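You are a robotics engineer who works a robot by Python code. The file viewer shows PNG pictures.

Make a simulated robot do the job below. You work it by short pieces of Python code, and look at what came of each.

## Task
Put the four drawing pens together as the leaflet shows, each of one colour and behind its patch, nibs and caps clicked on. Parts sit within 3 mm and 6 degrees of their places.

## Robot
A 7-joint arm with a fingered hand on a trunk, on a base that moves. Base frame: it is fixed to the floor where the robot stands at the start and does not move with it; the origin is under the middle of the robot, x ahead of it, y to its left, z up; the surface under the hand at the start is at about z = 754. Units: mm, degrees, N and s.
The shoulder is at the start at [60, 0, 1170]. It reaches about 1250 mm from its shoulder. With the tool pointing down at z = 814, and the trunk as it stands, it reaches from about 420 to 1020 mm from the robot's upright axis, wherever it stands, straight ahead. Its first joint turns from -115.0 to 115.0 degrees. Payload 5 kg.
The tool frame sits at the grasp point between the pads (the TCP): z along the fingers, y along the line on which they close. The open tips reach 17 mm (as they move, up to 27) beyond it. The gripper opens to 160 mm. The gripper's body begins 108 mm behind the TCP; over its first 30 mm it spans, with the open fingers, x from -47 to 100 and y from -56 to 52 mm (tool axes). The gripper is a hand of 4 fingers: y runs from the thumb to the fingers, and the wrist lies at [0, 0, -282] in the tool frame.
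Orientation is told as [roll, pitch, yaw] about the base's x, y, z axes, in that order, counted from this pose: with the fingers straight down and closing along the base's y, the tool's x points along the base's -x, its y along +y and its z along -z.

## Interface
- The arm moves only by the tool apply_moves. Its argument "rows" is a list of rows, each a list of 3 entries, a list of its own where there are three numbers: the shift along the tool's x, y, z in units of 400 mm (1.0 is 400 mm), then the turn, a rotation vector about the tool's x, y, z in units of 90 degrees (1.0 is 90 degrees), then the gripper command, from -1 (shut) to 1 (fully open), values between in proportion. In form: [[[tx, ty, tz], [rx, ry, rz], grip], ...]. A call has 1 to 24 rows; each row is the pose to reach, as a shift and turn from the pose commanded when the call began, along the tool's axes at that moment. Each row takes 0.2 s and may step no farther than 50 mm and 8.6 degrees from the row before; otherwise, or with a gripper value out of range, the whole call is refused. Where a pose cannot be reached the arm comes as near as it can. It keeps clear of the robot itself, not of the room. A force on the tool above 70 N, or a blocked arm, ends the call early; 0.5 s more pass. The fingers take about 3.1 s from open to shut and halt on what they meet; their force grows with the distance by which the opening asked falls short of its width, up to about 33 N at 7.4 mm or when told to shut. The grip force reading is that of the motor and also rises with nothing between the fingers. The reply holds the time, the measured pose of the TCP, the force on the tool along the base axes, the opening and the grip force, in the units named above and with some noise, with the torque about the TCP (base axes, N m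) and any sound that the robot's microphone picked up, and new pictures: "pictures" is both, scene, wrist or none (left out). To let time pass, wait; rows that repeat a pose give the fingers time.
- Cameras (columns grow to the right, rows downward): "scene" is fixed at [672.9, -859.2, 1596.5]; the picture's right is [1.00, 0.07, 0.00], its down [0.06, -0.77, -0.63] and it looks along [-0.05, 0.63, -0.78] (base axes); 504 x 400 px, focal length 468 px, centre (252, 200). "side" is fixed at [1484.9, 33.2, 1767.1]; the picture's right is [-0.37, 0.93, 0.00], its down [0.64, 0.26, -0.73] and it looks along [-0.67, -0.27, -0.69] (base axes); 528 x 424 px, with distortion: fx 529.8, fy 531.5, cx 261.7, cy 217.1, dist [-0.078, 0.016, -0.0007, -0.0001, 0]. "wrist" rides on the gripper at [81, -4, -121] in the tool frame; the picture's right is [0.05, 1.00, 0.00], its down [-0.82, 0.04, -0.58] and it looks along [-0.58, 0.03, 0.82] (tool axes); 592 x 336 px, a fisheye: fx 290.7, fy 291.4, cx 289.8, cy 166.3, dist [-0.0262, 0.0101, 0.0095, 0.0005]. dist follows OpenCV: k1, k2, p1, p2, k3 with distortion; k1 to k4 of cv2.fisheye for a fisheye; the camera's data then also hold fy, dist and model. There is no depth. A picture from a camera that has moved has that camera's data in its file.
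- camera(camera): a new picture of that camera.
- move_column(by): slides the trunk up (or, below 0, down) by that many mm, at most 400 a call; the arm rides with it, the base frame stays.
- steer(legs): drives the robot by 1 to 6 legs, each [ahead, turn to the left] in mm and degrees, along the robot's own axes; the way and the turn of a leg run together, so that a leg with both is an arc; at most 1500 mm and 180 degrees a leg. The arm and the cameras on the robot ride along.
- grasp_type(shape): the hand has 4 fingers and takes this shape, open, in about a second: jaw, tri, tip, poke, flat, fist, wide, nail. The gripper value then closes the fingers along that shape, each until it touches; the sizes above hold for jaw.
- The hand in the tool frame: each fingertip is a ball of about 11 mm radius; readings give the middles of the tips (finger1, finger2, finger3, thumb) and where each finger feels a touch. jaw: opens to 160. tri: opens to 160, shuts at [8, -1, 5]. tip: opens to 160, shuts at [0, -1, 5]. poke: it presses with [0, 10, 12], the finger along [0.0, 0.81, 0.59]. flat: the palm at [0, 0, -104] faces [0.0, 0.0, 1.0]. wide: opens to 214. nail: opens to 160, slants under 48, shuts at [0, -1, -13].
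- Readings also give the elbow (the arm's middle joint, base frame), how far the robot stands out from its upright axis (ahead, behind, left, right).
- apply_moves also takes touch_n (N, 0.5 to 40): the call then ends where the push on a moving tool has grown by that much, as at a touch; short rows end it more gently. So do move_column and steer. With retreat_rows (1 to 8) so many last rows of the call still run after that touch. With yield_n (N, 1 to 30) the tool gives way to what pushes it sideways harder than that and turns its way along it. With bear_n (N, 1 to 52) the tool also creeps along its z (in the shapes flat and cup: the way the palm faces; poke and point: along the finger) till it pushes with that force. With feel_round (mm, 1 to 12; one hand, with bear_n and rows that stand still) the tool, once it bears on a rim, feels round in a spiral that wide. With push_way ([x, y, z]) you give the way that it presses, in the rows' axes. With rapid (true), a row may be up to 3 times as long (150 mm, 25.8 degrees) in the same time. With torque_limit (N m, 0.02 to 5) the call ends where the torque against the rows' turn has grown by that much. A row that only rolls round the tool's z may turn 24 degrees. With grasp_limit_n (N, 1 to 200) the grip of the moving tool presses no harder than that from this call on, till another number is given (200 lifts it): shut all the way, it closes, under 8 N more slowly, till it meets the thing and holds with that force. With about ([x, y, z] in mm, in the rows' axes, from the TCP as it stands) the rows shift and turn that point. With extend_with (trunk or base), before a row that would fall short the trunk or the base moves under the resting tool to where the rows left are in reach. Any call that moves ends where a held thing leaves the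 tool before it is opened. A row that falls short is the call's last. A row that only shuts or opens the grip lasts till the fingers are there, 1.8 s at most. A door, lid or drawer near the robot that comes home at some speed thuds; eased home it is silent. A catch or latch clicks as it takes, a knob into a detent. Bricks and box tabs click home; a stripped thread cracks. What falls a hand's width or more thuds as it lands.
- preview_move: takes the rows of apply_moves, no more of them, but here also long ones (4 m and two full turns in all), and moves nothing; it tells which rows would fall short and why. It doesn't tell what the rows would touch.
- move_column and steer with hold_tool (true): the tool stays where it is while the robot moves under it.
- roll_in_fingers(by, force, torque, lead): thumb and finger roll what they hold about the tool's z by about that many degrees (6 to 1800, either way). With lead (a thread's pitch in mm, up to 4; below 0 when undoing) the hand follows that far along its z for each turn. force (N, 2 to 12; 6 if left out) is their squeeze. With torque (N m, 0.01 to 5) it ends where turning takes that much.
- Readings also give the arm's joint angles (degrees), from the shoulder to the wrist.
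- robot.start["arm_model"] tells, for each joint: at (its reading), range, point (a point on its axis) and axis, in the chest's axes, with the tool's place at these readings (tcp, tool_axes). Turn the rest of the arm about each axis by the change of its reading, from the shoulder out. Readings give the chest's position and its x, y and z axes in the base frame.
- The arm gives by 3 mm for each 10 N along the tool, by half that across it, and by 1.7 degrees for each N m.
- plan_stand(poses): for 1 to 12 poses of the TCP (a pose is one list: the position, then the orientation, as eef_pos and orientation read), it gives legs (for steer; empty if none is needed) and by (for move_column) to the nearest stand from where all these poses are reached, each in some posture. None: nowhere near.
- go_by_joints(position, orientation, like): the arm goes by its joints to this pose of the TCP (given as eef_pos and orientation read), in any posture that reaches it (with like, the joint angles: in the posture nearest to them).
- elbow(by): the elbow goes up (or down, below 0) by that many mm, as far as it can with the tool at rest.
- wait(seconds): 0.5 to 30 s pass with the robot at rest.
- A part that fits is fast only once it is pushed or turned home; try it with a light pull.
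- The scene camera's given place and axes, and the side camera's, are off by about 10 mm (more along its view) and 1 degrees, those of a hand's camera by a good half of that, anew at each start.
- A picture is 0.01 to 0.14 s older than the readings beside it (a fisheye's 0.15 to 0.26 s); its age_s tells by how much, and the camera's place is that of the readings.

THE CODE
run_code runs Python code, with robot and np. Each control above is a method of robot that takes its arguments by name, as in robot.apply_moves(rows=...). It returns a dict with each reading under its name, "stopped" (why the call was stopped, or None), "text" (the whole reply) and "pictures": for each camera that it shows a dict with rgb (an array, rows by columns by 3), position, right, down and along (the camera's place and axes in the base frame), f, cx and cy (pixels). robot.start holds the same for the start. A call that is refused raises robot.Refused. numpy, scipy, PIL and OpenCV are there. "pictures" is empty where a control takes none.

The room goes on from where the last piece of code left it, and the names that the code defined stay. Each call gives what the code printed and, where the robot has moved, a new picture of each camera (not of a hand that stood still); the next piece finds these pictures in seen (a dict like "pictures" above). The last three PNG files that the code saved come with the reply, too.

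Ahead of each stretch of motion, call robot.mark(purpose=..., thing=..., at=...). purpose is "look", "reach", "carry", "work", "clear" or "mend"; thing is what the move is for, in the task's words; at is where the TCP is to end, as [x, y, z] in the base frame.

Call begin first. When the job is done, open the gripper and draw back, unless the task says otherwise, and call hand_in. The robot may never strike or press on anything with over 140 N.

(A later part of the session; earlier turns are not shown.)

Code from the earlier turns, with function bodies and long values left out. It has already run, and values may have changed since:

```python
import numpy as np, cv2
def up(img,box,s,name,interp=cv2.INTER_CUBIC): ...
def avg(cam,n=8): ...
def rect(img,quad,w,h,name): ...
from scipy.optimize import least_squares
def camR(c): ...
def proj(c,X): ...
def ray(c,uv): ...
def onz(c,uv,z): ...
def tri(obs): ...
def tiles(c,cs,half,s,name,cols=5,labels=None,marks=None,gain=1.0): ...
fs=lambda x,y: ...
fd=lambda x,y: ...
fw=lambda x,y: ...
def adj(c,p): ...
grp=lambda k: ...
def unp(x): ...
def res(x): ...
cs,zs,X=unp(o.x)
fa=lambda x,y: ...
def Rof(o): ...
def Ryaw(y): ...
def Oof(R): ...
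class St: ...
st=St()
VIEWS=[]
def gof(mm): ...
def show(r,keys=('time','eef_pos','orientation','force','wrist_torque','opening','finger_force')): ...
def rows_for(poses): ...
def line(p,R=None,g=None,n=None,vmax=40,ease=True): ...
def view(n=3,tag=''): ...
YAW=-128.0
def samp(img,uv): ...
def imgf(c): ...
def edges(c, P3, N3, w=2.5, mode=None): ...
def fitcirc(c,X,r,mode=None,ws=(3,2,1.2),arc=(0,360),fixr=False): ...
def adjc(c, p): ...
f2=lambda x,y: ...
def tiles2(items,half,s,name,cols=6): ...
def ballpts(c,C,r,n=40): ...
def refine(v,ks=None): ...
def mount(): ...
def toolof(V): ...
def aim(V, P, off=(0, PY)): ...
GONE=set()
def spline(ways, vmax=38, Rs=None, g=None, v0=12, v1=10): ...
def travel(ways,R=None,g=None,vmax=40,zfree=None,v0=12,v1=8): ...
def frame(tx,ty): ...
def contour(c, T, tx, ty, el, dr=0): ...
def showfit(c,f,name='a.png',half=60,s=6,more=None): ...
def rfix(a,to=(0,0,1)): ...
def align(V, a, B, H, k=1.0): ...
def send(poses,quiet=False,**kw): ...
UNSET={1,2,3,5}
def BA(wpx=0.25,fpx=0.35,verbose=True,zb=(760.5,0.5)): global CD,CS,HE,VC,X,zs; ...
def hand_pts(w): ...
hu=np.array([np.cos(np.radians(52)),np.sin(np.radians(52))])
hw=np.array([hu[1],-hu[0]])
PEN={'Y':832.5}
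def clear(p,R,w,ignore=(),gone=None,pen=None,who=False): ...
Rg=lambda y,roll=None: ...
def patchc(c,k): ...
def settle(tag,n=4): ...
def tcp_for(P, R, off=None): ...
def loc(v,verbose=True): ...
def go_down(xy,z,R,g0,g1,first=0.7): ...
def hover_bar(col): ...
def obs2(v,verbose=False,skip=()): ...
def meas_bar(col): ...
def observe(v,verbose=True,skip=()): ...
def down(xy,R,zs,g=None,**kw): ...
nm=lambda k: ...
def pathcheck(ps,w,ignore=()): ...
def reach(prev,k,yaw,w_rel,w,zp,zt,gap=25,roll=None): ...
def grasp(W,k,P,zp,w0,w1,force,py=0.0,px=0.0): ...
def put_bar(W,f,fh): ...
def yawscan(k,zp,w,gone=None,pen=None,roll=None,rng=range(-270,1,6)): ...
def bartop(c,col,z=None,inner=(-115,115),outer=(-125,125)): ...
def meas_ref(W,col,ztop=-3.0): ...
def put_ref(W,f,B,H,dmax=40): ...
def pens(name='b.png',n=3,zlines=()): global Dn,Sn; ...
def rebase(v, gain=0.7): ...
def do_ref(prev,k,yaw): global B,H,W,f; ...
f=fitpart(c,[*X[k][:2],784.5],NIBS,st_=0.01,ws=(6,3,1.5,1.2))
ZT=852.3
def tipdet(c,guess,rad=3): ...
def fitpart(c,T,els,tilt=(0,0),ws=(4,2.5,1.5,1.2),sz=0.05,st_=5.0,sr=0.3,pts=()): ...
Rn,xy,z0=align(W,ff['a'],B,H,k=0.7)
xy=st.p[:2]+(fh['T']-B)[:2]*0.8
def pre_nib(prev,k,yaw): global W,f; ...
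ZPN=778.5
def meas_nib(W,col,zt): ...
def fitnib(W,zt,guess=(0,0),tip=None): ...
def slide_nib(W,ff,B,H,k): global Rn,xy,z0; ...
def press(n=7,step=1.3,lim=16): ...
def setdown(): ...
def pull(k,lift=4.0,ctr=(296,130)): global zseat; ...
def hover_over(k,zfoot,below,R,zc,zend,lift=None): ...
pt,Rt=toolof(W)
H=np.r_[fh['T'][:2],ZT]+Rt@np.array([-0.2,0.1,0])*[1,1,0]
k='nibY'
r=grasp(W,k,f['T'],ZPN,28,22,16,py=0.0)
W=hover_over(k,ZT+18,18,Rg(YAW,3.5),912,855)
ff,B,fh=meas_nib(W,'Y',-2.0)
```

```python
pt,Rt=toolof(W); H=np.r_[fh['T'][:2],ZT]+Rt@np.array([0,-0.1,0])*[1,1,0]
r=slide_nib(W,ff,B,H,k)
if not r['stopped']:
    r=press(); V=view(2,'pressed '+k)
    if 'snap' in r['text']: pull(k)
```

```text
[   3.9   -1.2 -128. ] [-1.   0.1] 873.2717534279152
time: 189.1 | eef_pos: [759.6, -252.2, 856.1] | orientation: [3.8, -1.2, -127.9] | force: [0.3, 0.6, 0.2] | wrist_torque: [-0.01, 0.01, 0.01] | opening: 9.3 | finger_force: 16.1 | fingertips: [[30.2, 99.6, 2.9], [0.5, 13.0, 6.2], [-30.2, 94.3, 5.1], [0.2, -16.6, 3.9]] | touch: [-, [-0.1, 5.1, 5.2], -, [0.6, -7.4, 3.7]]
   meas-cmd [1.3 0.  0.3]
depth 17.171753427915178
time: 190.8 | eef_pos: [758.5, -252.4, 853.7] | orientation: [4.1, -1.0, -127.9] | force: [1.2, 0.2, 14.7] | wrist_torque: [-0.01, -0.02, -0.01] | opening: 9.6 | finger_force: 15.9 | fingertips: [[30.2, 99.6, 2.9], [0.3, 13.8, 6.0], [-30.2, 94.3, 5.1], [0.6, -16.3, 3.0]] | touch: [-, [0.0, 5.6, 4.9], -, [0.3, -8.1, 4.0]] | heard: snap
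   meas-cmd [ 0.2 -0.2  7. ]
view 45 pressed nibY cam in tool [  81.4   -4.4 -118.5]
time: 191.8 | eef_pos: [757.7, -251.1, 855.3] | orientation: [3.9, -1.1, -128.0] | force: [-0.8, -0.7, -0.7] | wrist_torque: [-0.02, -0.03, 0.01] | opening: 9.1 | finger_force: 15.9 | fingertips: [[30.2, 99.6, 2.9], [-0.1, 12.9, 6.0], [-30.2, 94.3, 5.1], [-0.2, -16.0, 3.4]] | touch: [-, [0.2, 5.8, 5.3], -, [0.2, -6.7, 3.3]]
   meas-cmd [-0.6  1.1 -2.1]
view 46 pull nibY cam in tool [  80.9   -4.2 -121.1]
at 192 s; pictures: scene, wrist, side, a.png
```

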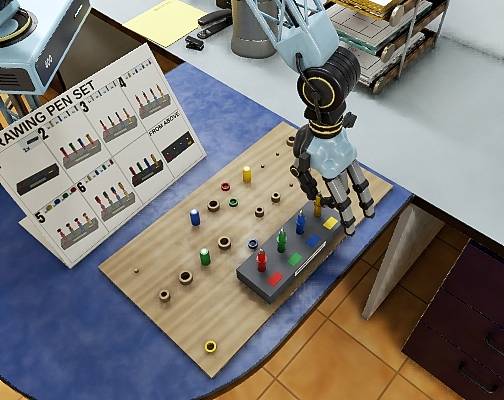

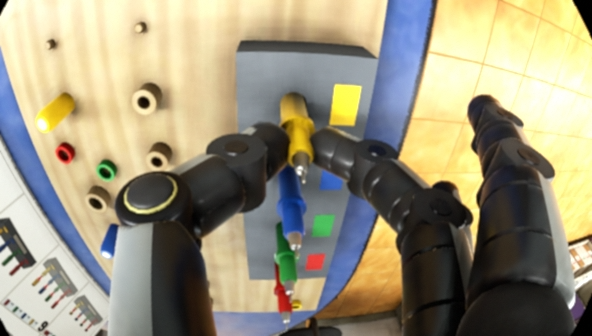

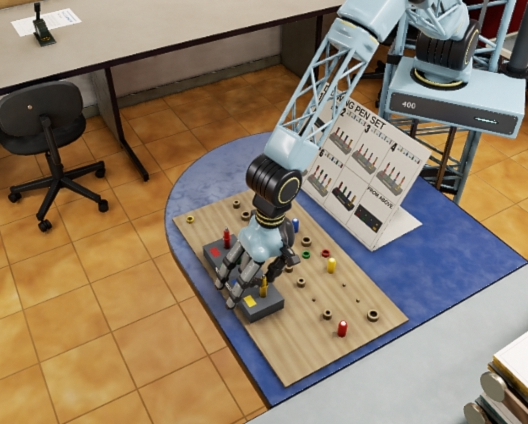

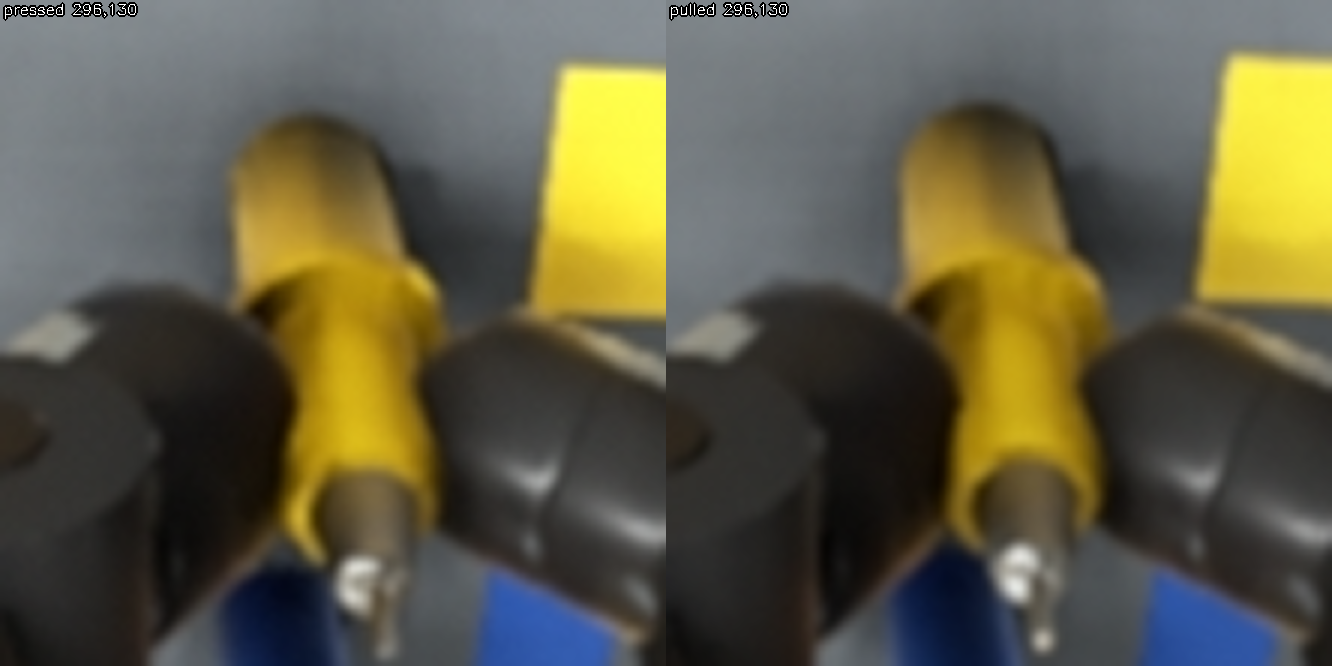

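```python
it=[]; LV={}
for v_ in range(len(VIEWS)):
    if v_ in UNSET or 'pressed' in VIEWS[v_]['tag']: continue
    c=adjc(loc(v_,False),HE) if v_ not in VC else VC[v_]; LV[v_]=c
    for kk in ('rinR','rinG','rinB','rinY'):
        uv=proj(c,[*X[kk][:2],766])[0]; dist=np.linalg.norm(X[kk]-c['position'])
        if 15<uv[0]<577 and 12<uv[1]<320 and dist<300: it.append((dist,(c,uv,f'{v_}{kk}',None)))
it.sort(key=lambda a:a[0]); print([(a[1][2],round(a[0])) for a in it])
tiles2([a[1] for a in it[:24]],26,5,'a.png',6)
```

```text
[('8rinR', 161), ('8rinG', 166), ('4rinB', 171), ('7rinR', 202), ('7rinG', 206), ('38rinB', 210), ('37rinB', 210), ('34rinR', 210), ('23rinG', 215), ('16rinB', 217), ('25rinB', 219), ('20rinB', 221), ('34rinG', 221), ('42rinB', 227), ('10rinB', 227), ('8rinB', 229), ('9rinB', 233), ('33rinR', 235), ('25rinG', 239), ('18rinY', 240), ('35rinB', 245), ('33rinG', 245), ('20rinG', 253), ('26rinB', 254), ('32rinB', 255), ('42rinG', 258), ('7rinB', 258), ('40rinB', 260), ('10rinG', 260), ('13rinB', 262), ('12rinY', 264), ('9rinG', 264), ('17rinY', 264), ('25rinR', 265), ('19rinB', 267), ('30rinB', 267), ('23rinB', 273), ('32rinG', 273), ('13rinG', 280), ('29rinB', 280), ('20rinR', 282), ('30rinG', 284), ('34rinB', 286), ('42rinR', 287), ('40rinG', 289), ('10rinR', 289), ('11rinY', 291), ('9rinR', 292), ('43rinR', 293), ('24rinB', 293), ('19rinG', 294), ('32rinR', 296), ('46rinB', 297), ('29rinG', 297)]
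at 192 s; pictures: a.png
```

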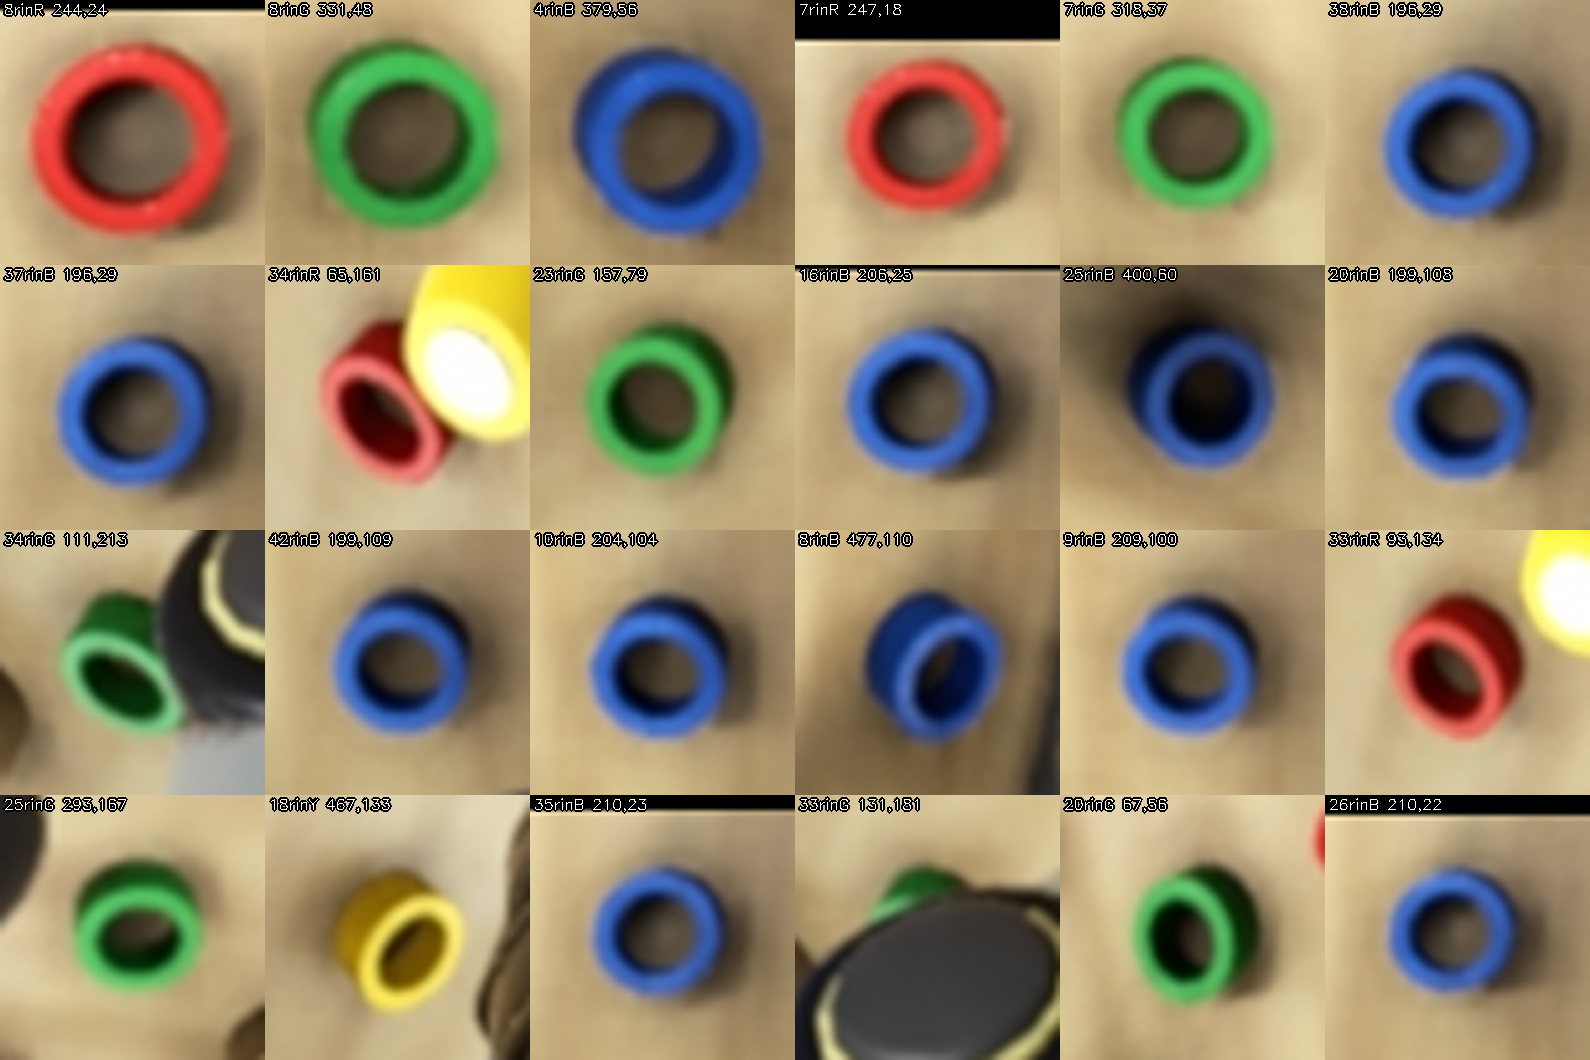

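```python
def multifit(vs,k,zt,zb_,ro,ri):
    x=np.array([*X[k][:2],zt,zb_,ro,ri]+[0,0]*len(vs),float)
    def els(x): return [('c',0,x[4],(100,260),None),('c',x[2]-x[3],x[4],(-80,80),None),('c',0,x[5],(0,351),(1,1,1))]
    for w in (3,2,1.3,1.2):
        E=[[edges(LV[v_],*contour(LV[v_],np.r_[x[:2]+x[6+2*i:8+2*i],x[2]],0,0,el),w,el[-1]) for el in els(x)] for i,v_ in enumerate(vs)]
        def res(x):
            o=[x[6:]/0.4*0.3*3]
            for i,v_ in enumerate(vs):
                for el,(e,s) in zip(els(x),E[i]):
                    uv=proj(LV[v_],contour(LV[v_],np.r_[x[:2]+x[6+2*i:8+2*i],x[2]],0,0,el)[0]); Tn=np.gradient(uv,axis=0); n=np.stack([Tn[:,1],-Tn[:,0]],1); n/=np.linalg.norm(n,axis=1)[:,None]
                    o.append(((uv-e)*n).sum(1)*(s>2))
            return np.concatenate(o)
        x=least_squares(res,x,loss='cauchy',f_scale=0.35).x
    print(k,x[:6].round(2),x[6:].round(1)); return x
xb=multifit([4,8,25,20,16,7,10,13],'rinB',771,761.5,10.5,7)
xg=multifit([8,7,23,25,20,10,13],'rinG',771,761.5,10.5,7)
xr=multifit([8,7,33,25,20,10],'rinR',771,761.5,10.5,7)
xy_=multifit([18,17,12,11,16,26],'rinY',771,761.5,10.5,7)
# holder's edges from above
for v_ in (16,9,6):
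    c=LV[v_]; M=(X['hG']+X['hB'])/2; u=np.r_[hu,0]; w=np.r_[hw,0]
    for nm_,off,along in (('back',-35,None),('front',55,None)):
        s0={16:-85,9:-25,6:95}[v_]; P3=M+w*off+np.outer(np.linspace(s0-5,s0+25,15),u); e,g=edges(c,P3,np.tile(w,(15,1)),6); print(v_,nm_,np.median((onz(c,e,798.3)-M)@w).round(1))
print('ring B in holder axes',((X['rinB']-M)@u).round(1),((X['rinB']-M)@w).round(1))
```

```text
rinB [ 623.97 -316.05  771.36  762.91   10.32    6.97] [-0.  -0.1  0.   0.   0.7 -0.9  0.4 -0.8 -0.1 -0.   0.1  0.  -0.1  0.
  1.9  1.5]
rinG [ 570.88 -206.32  771.14  762.88   10.37    7.01] [-0.1  0.1  0.   0.1 -0.  -0.   0.6 -1.   0.3 -1.1 -0.5  0.  -0.  -0.2]
rinR [ 547.84 -161.49  770.7   762.13   10.36    6.94] [-0.2  0.9 -0.   1.   0.4 -0.1  0.1  0.1 -0.  -0.1 -1.   1.2]
rinY [ 563.45 -545.96  771.54  762.56   10.27    6.63] [-0.6 -0.5  0.7 -0.2  0.  -0.  -0.   1.1 -0.1  0.4  0.1  0.1]
16 back -37.1
16 front 53.4
9 back -37.1
9 front 53.5
6 back -36.7
6 front 54.7
ring B in holder axes -43.4 -66.4
at 192 s; pictures: none, as the robot has not moved
```

```python
BRD=762.6; ZRG=771.1
for kk,x_ in (('rinB',xb),('rinG',xg),('rinR',xr),('rinY',xy_)): X[kk]=np.array([x_[0],x_[1],ZRG])
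X['rinR'][1]+=0.8
down(xy,Rn,[zseat+1.5,zseat+0.3]); PEN['Y']=875
robot.mark(purpose='clear',thing='yellow nib',at=[float(st.p[0]),float(st.p[1]),912])
send([(st.p,st.R,gof(26))],quiet=True)
p0=st.p.copy(); k='rinY'
r=send([(p0+[0,0,14],st.R,gof(30)),(p0+[0,0,38],Rg(YAW,2.5),gof(42)),(p0+[-3,-8,58],Rg(YAW,1),gof(55))],quiet=True)
robot.mark(purpose='reach',thing='yellow ring',at=[float(X[k][0]),float(X[k][1]),766])
r=robot.grasp_type(shape='nail'); st.r=r; st.g=1.0; show(r)
R=Rg(YAW,0); ph=np.r_[X[k][:2]+hw*1.0,803]
ps=travel([[628,-440,912],[*ph[:2],880],ph],R,gof(32),vmax=36); print([p[0].round(0).tolist() for p in ps])
r=send(ps); V=settle('pre '+k)
up(V['rgb'],(100,20,560,280),3,'a.png')
Sn=adj(avg('scene',3),CS); Dn=adj(avg('side',3),CD); pt,Rt=toolof(V); tp=np.array(st.r['fingertips']); print(tp)
tiles2([(cc,proj(cc,pt+Rt@[0,25,-30])[0],'',np.vstack([ballpts(cc,pt+Rt@tp[j],rr,16) for j,rr in ((0,11),(1,11),(2,11),(3,13))])) for cc in (Sn,Dn)],55,7,'b.png')
```

```text
time: 193.0 | eef_pos: [758.2, -251.7, 854.2] | orientation: [3.9, -1.1, -127.9] | force: [0.6, -0.4, 0.9] | wrist_torque: [0.03, 0.0, -0.03] | opening: 9.1 | finger_force: 16.2 | fingertips: [[30.2, 99.6, 2.9], [-0.1, 12.9, 6.0], [-30.2, 94.3, 5.1], [-0.2, -16.0, 3.4]] | touch: [-, [0.0, 6.0, 5.1], -, [0.0, -7.5, 3.9]]
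   meas-cmd [-0.1  0.5  0.5]
time: 196.8 | eef_pos: [756.3, -261.4, 911.2] | orientation: [1.2, 0.1, -127.9] | force: [-0.5, -0.7, 0.4] | wrist_torque: [-0.01, 0.01, -0.02] | opening: 160.3 | finger_force: 0.1 | fingertips: [[30.1, 124.6, -15.1], [0.3, 90.1, 6.5], [-30.3, 124.7, -15.2], [0.4, -89.8, 6.1]]
[[748.0, -270.0, 912.0], [734.0, -290.0, 912.0], [714.0, -319.0, 912.0], [693.0, -348.0, 912.0], [672.0, -377.0, 912.0], [652.0, -406.0, 912.0], [632.0, -435.0, 911.0], [613.0, -465.0, 904.0], [595.0, -495.0, 896.0], [578.0, -524.0, 887.0], [565.0, -546.0, 865.0], [564.0, -547.0, 832.0], [564.0, -547.0, 811.0], [564.0, -547.0, 803.0]]
time: 200.1 | eef_pos: [563.6, -546.3, 800.7] | orientation: [0.0, 0.0, -127.8] | force: [-0.3, -0.5, -0.5] | wrist_torque: [0.0, -0.01, 0.02] | opening: 41.2 | finger_force: 0.0 | fingertips: [[30.1, 124.6, -15.1], [0.6, 26.0, -12.7], [-29.8, 123.4, -13.4], [0.1, -34.2, -11.8]]
   meas-cmd [-0.6  0.3 -2.3]
view 47 pre rinY cam in tool [  79.3   -4.3 -122.1]
[[ 29.9 121.8 -11.7]
 [ -0.3  25.4 -11.8]
 [-30.2 124.7 -15.3]
 [  0.  -29.  -14.3]]
at 201 s; pictures: scene, wrist, side, a.png, b.png
```

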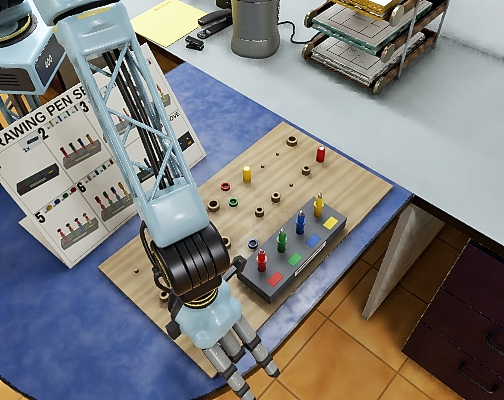

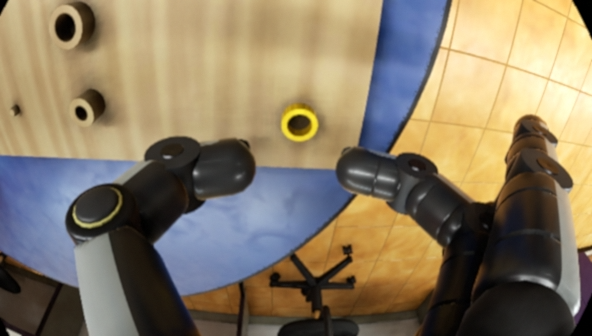

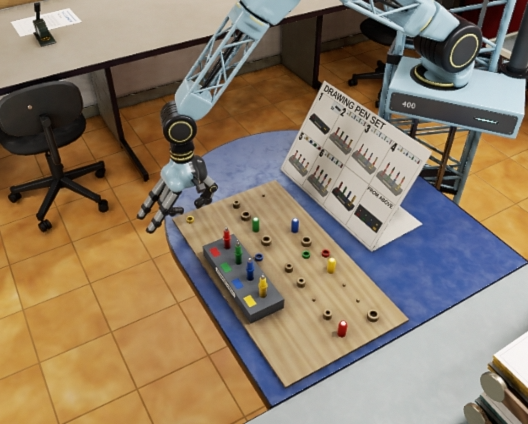

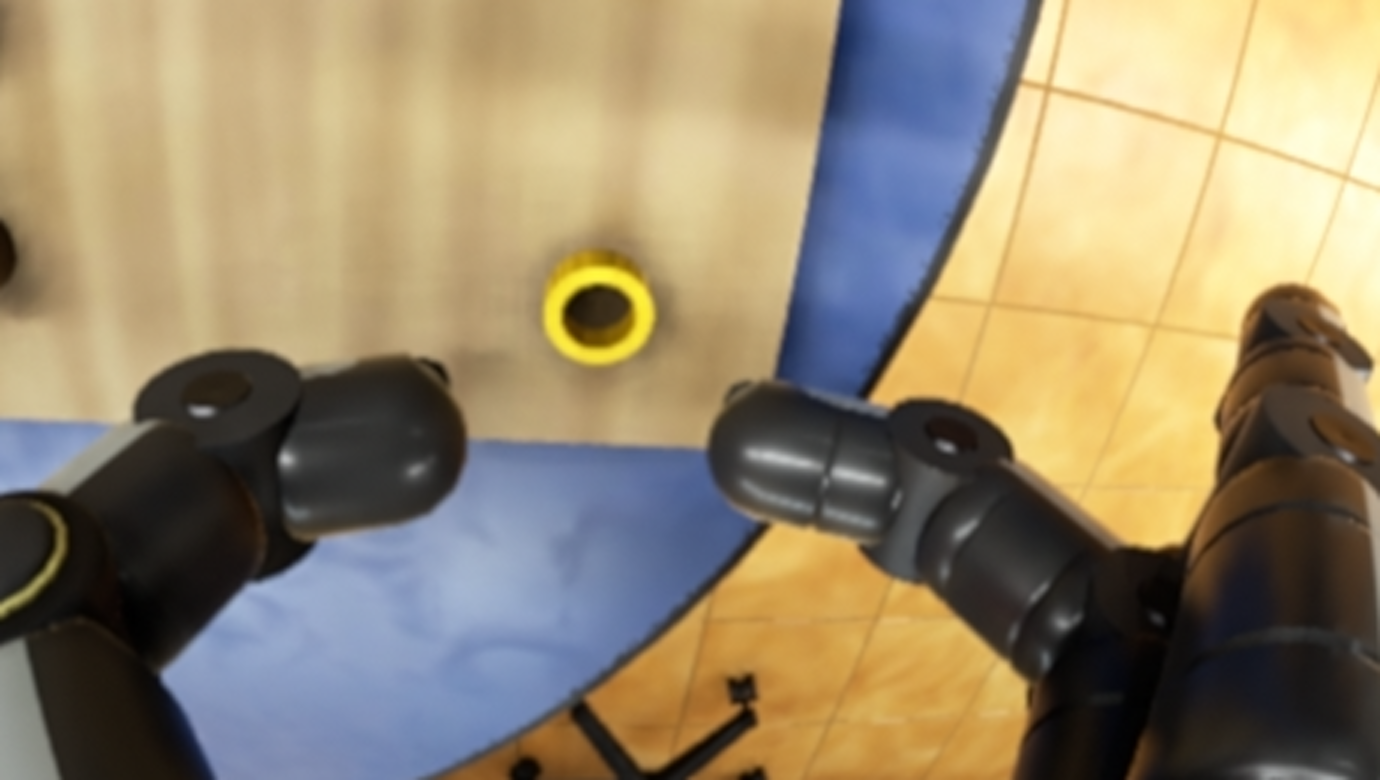

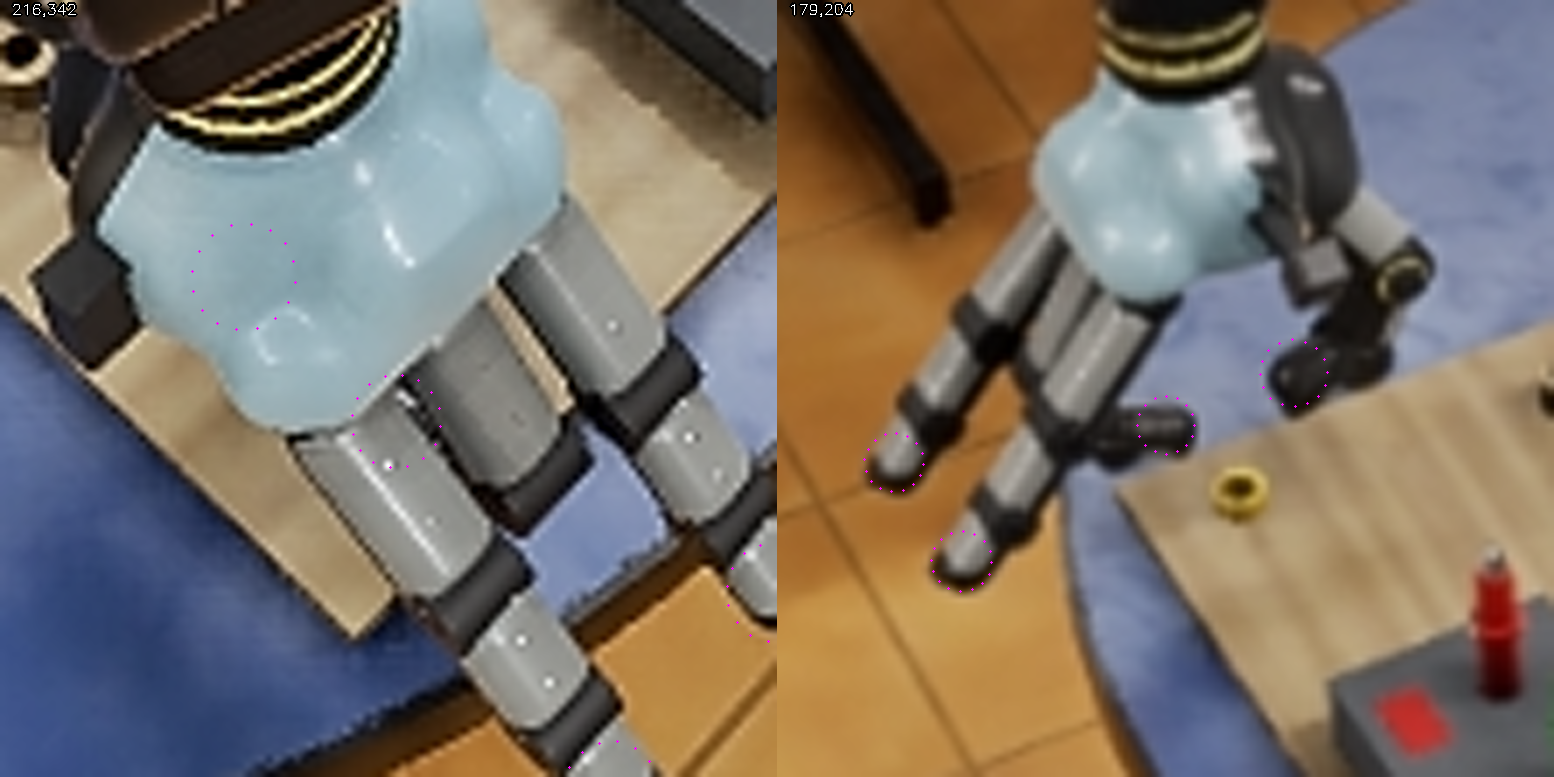

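```python
NZ=-13.0
RINS=[('o',('c',0,10.35,(100,260),None)),('o',('c',8.4,10.35,(-80,80),None)),('i',('c',0,6.95,(0,351),(1,1,1)))]
W=rebase(len(VIEWS)-1); c=adjc(W,HE); pt,Rt=toolof(W)
f=fitpart(c,X[k],RINS,st_=0.01,ws=(5,3,1.5,1.2),sr=0.2); print((f['T']-X[k]).round(2),f['dr'],f['rms'],(Rt.T@(f['T']-pt)).round(2))
for uv in ((255.2,166),(335.6,171)):
    d=Rt.T@ray(c,uv)[0]; o=Rt.T@(c['position']-pt); print('ball edge',(o+d*(NZ-o[2])/d[2]).round(1))
def ring_down(W,P,py=-0.6,w=31):
    pt,Rt=toolof(W); pg=W['cmd'][0]+(np.r_[P[:2],BRD]-(pt+Rt@np.array([0,py,1.0]))); print('correction',(pg-st.p).round(1))
    z0=st.p[2]; zs_=[z0-0.25*(z0-pg[2]-4),z0-0.6*(z0-pg[2]-4),z0-0.88*(z0-pg[2]-4),pg[2]+4]
    r=send([(np.r_[pg[:2],z],st.R,gof(w)) for z in zs_])
    r=send([(st.p,st.R,st.g)]*3,bear_n=3); print('board met at',r['eef_pos'][2],'expected',pg[2]); st.p[2]=r['eef_pos'][2]-0.9
    return r
r=ring_down(W,f['T'])
V=view(2,'down '+k); up(V['rgb'],(200,80,400,230),6,'a.png')
```

```text
loc 0 marks corr [ 0.75  0.29 -0.15  0.    0.    0.  ] tool-cmd [-1.32 -0.46  0.24]
[-0.3  -1.77  0.  ] {'i': 0.05, 'o': 0.15} [0.04, 0.18, 0.07] [-0.4   0.6  32.07]
ball edge [  2.4 -20.4 -13. ]
ball edge [  1.3  15.4 -13. ]
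correction [  0.7  -1.1 -39.6]
time: 202.1 | eef_pos: [565.3, -547.7, 766.3] | orientation: [0.0, 0.0, -127.8] | force: [0.2, 0.2, -0.1] | wrist_torque: [0.0, -0.03, 0.0] | opening: 31.6 | finger_force: 0.1 | fingertips: [[29.9, 125.5, -15.1], [0.4, 26.0, -10.9], [-29.3, 123.2, -14.5], [-0.3, -27.3, -13.4]]
   meas-cmd [ 0.4 -0.1 -1.1]
time: 202.9 | eef_pos: [563.7, -547.6, 763.2] | orientation: [0.0, 0.0, -127.8] | force: [0.5, 0.0, 0.0] | mean force: [0.23, -0.37, -0.17] | wrist_torque: [-0.02, 0.02, -0.01] | opening: 31.6 | finger_force: 0.1 | fingertips: [[29.9, 125.5, -15.1], [0.4, 26.0, -10.9], [-29.3, 123.2, -14.5], [-0.3, -27.3, -13.4]]
   meas-cmd [-1.2  0.  -4.2]
board met at 763.2 expected 763.3593671635529
view 48 down rinY cam in tool [  81.1   -2.9 -121.3]
at 203 s; pictures: scene, wrist, side, a.png
```

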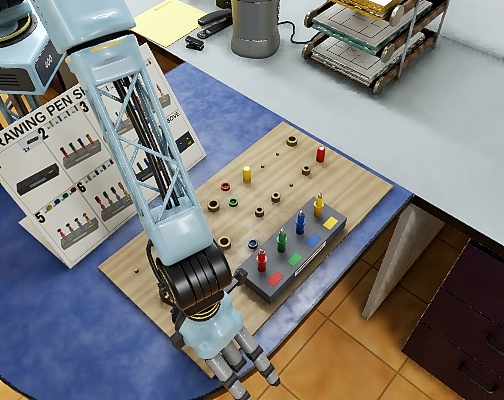

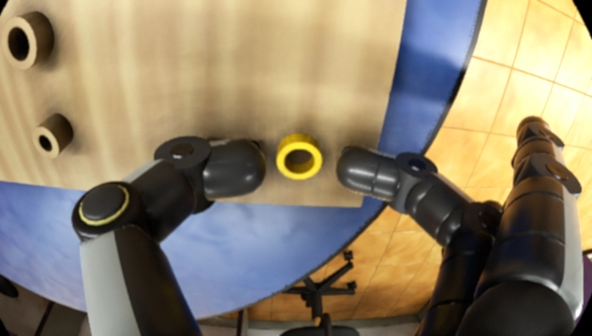

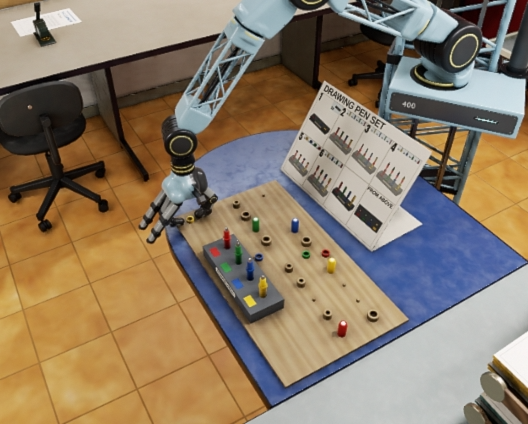

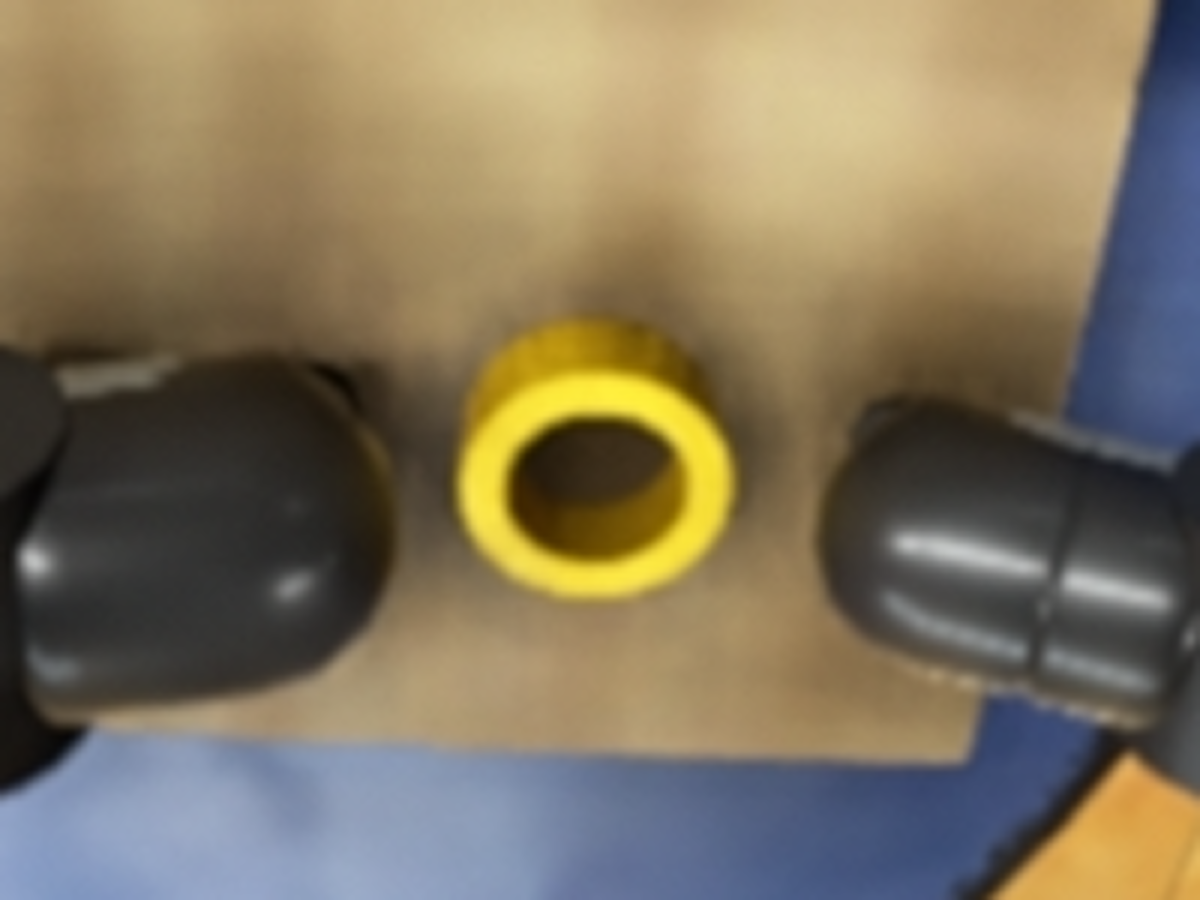

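```python
st.p[2]=763.5
r=send([(st.p,st.R,st.g)]*4,bear_n=3); st.p[2]=r['eef_pos'][2]-0.3*r['force'][2]
```

```text
time: 204.1 | eef_pos: [564.7, -547.1, 761.1] | orientation: [0.0, 0.0, -127.8] | force: [1.7, 0.6, 2.4] | mean force: [0.15, -0.15, 1.73] | wrist_torque: [0.0, 0.01, -0.03] | opening: 31.8 | finger_force: 0.1 | fingertips: [[29.9, 125.5, -15.1], [-0.5, 25.9, -11.4], [-29.3, 123.2, -14.5], [-0.3, -27.3, -13.4]] | touch: [-, [0.8, 19.1, -1.1], -, [0.3, -27.8, -1.3]]
   meas-cmd [-0.2  0.5 -2.4]
at 204 s; pictures: scene, wrist, side
```

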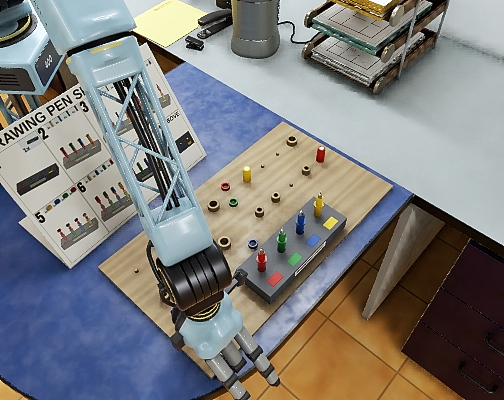

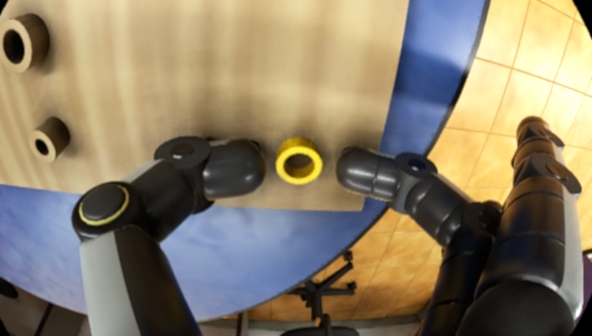

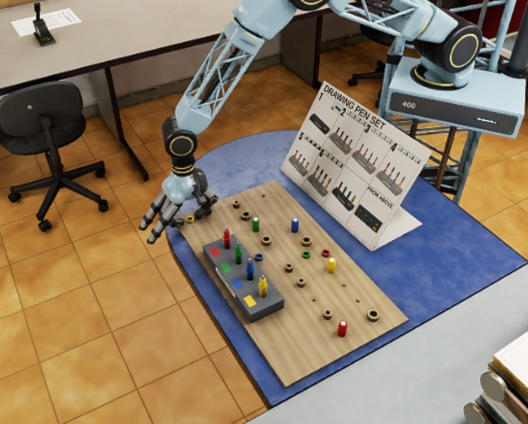

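```python
r=send([(st.p,st.R,-1)]*2,bear_n=3,grasp_limit_n=5); st.p[2]=r['eef_pos'][2]-0.3*r['force'][2]
V=view(2,'grip '+k); up(V['rgb'],(200,80,400,230),6,'a.png')
```

```text
time: 205.0 | eef_pos: [564.4, -547.4, 761.1] | orientation: [0.0, 0.0, -127.8] | force: [-0.3, -0.1, 3.6] | mean force: [-0.68, 0.37, 2.65] | wrist_torque: [0.02, 0.03, -0.03] | opening: 17.2 | finger_force: 4.4 | fingertips: [[29.9, 125.5, -15.1], [0.5, 16.9, -11.3], [-29.3, 123.2, -14.5], [-0.5, -22.6, -13.2]] | touch: [-, [-0.3, 12.3, -6.6], -, [-0.2, -18.2, -5.1]]
   meas-cmd [-0.5  0.2  0.7]
view 49 grip rinY cam in tool [  79.2   -3.7 -121.1]
at 205 s; pictures: scene, wrist, side, a.png
```

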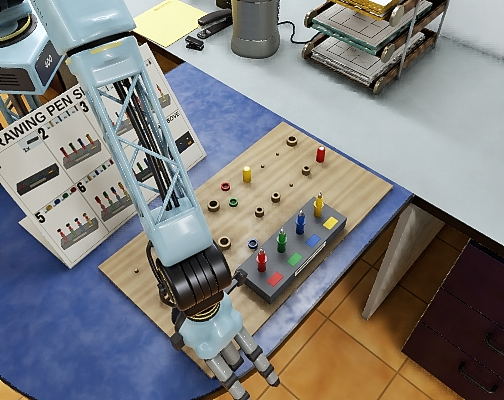

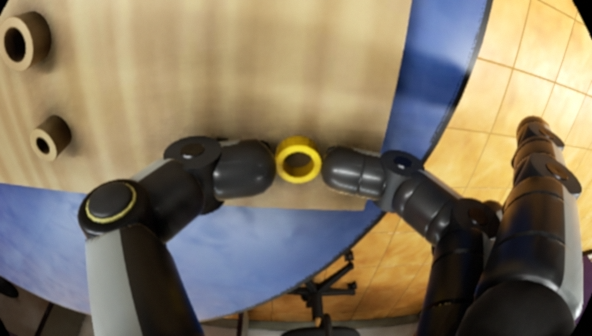

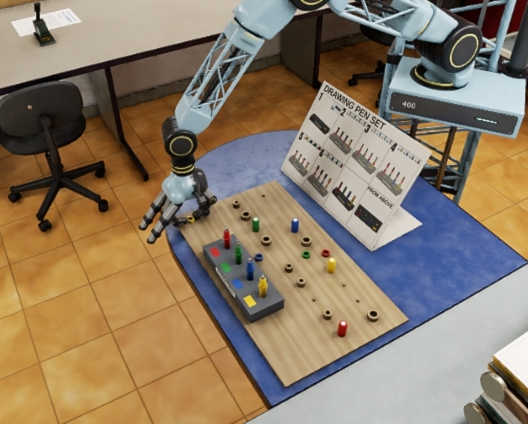

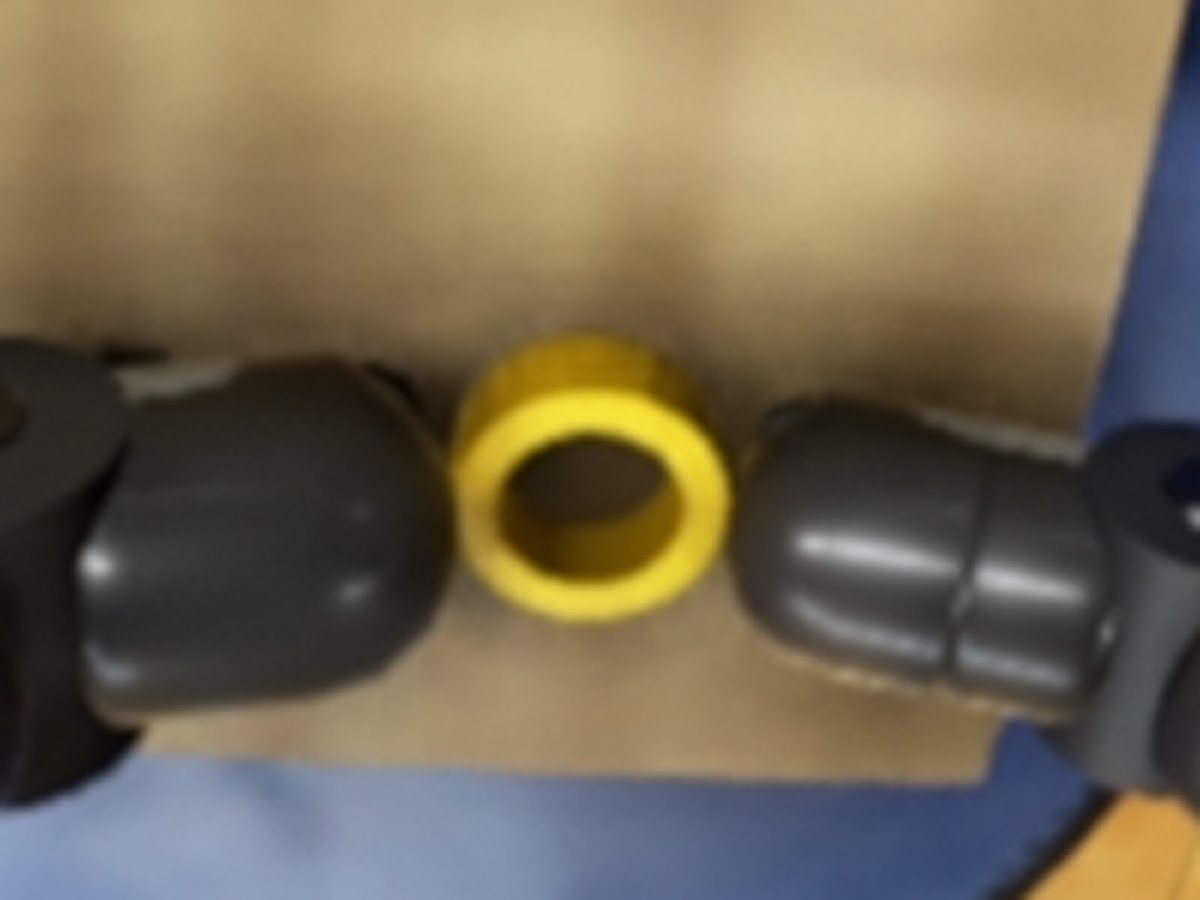

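```python
robot.mark(purpose='carry',thing='yellow ring',at=[float(X['hY'][0]),float(X['hY'][1]),836])
GONE.add(k)
r=down(st.p[:2],st.R,st.p[2]+np.array([5,13,21]))
V=view(3,'lift '+k); up(V['rgb'],(200,80,400,230),6,'a.png')
RINH=[('o',('c',0,10.35,(125,235),None)),('o',('c',8.4,10.35,(-70,70),None)),('i',('c',0,6.95,(0,351),(1,1,1))),('i',('c',8.4,6.95,(135,225),None))]
def fitring(W,zt=-9.6,guess=(0,-1.5)):
    c=adjc(W,HE); pt,Rt=toolof(W); T=pt+Rt@np.array([guess[0],guess[1],zt])
    q=fitpart(c,T,RINH[2:3],st_=0.01,ws=(6,4,2),sr=0.05)
    f=fitpart(c,q['T'],RINH,ws=(3,2,1.5,1.2),sr=0.15,st_=8,sz=0.6); B=f['T']-8.4*f['a']
    print('top',(Rt.T@(f['T']-pt)).round(2),'foot',(Rt.T@(B-pt)).round(2),'tilt',f['tilt'].round(2),f['dr'],f['rms']); return f,B
f0,_=fitring(VIEWS[-2]); f1,_=fitring(V); showfit(adjc(V,HE),f1,'b.png',half=36,s=9)
```

```text
time: 206.2 | eef_pos: [564.8, -546.9, 782.6] | orientation: [0.0, 0.0, -127.8] | force: [-0.2, -0.7, 0.4] | wrist_torque: [0.0, 0.03, 0.0] | opening: 13.8 | finger_force: 5.2 | fingertips: [[29.7, 104.0, 0.1], [-0.2, 15.7, -11.7], [-29.8, 99.9, 1.1], [-0.2, -21.2, -14.9]] | touch: [-, [-0.8, 7.6, -10.7], -, [1.0, -11.7, -9.6]]
   meas-cmd [-0.1  0.7  1.6]
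view 50 lift rinY cam in tool [  79.6   -4.4 -119.3]
top [ 1.23 -1.44 -9.16] foot [ 1.06 -1.41 -0.77] tilt [0.59 1.08] {'i': 0.08, 'o': -0.01} [0.14, 0.15, 0.09, 0.35]
top [ 1.56 -2.41 -9.2 ] foot [ 1.44 -2.26 -0.8 ] tilt [-0.43  1.26] {'i': 0.08, 'o': -0.06} [0.18, 0.13, 0.11, 0.36]
at 206 s; pictures: scene, wrist, side, a.png, b.png
```

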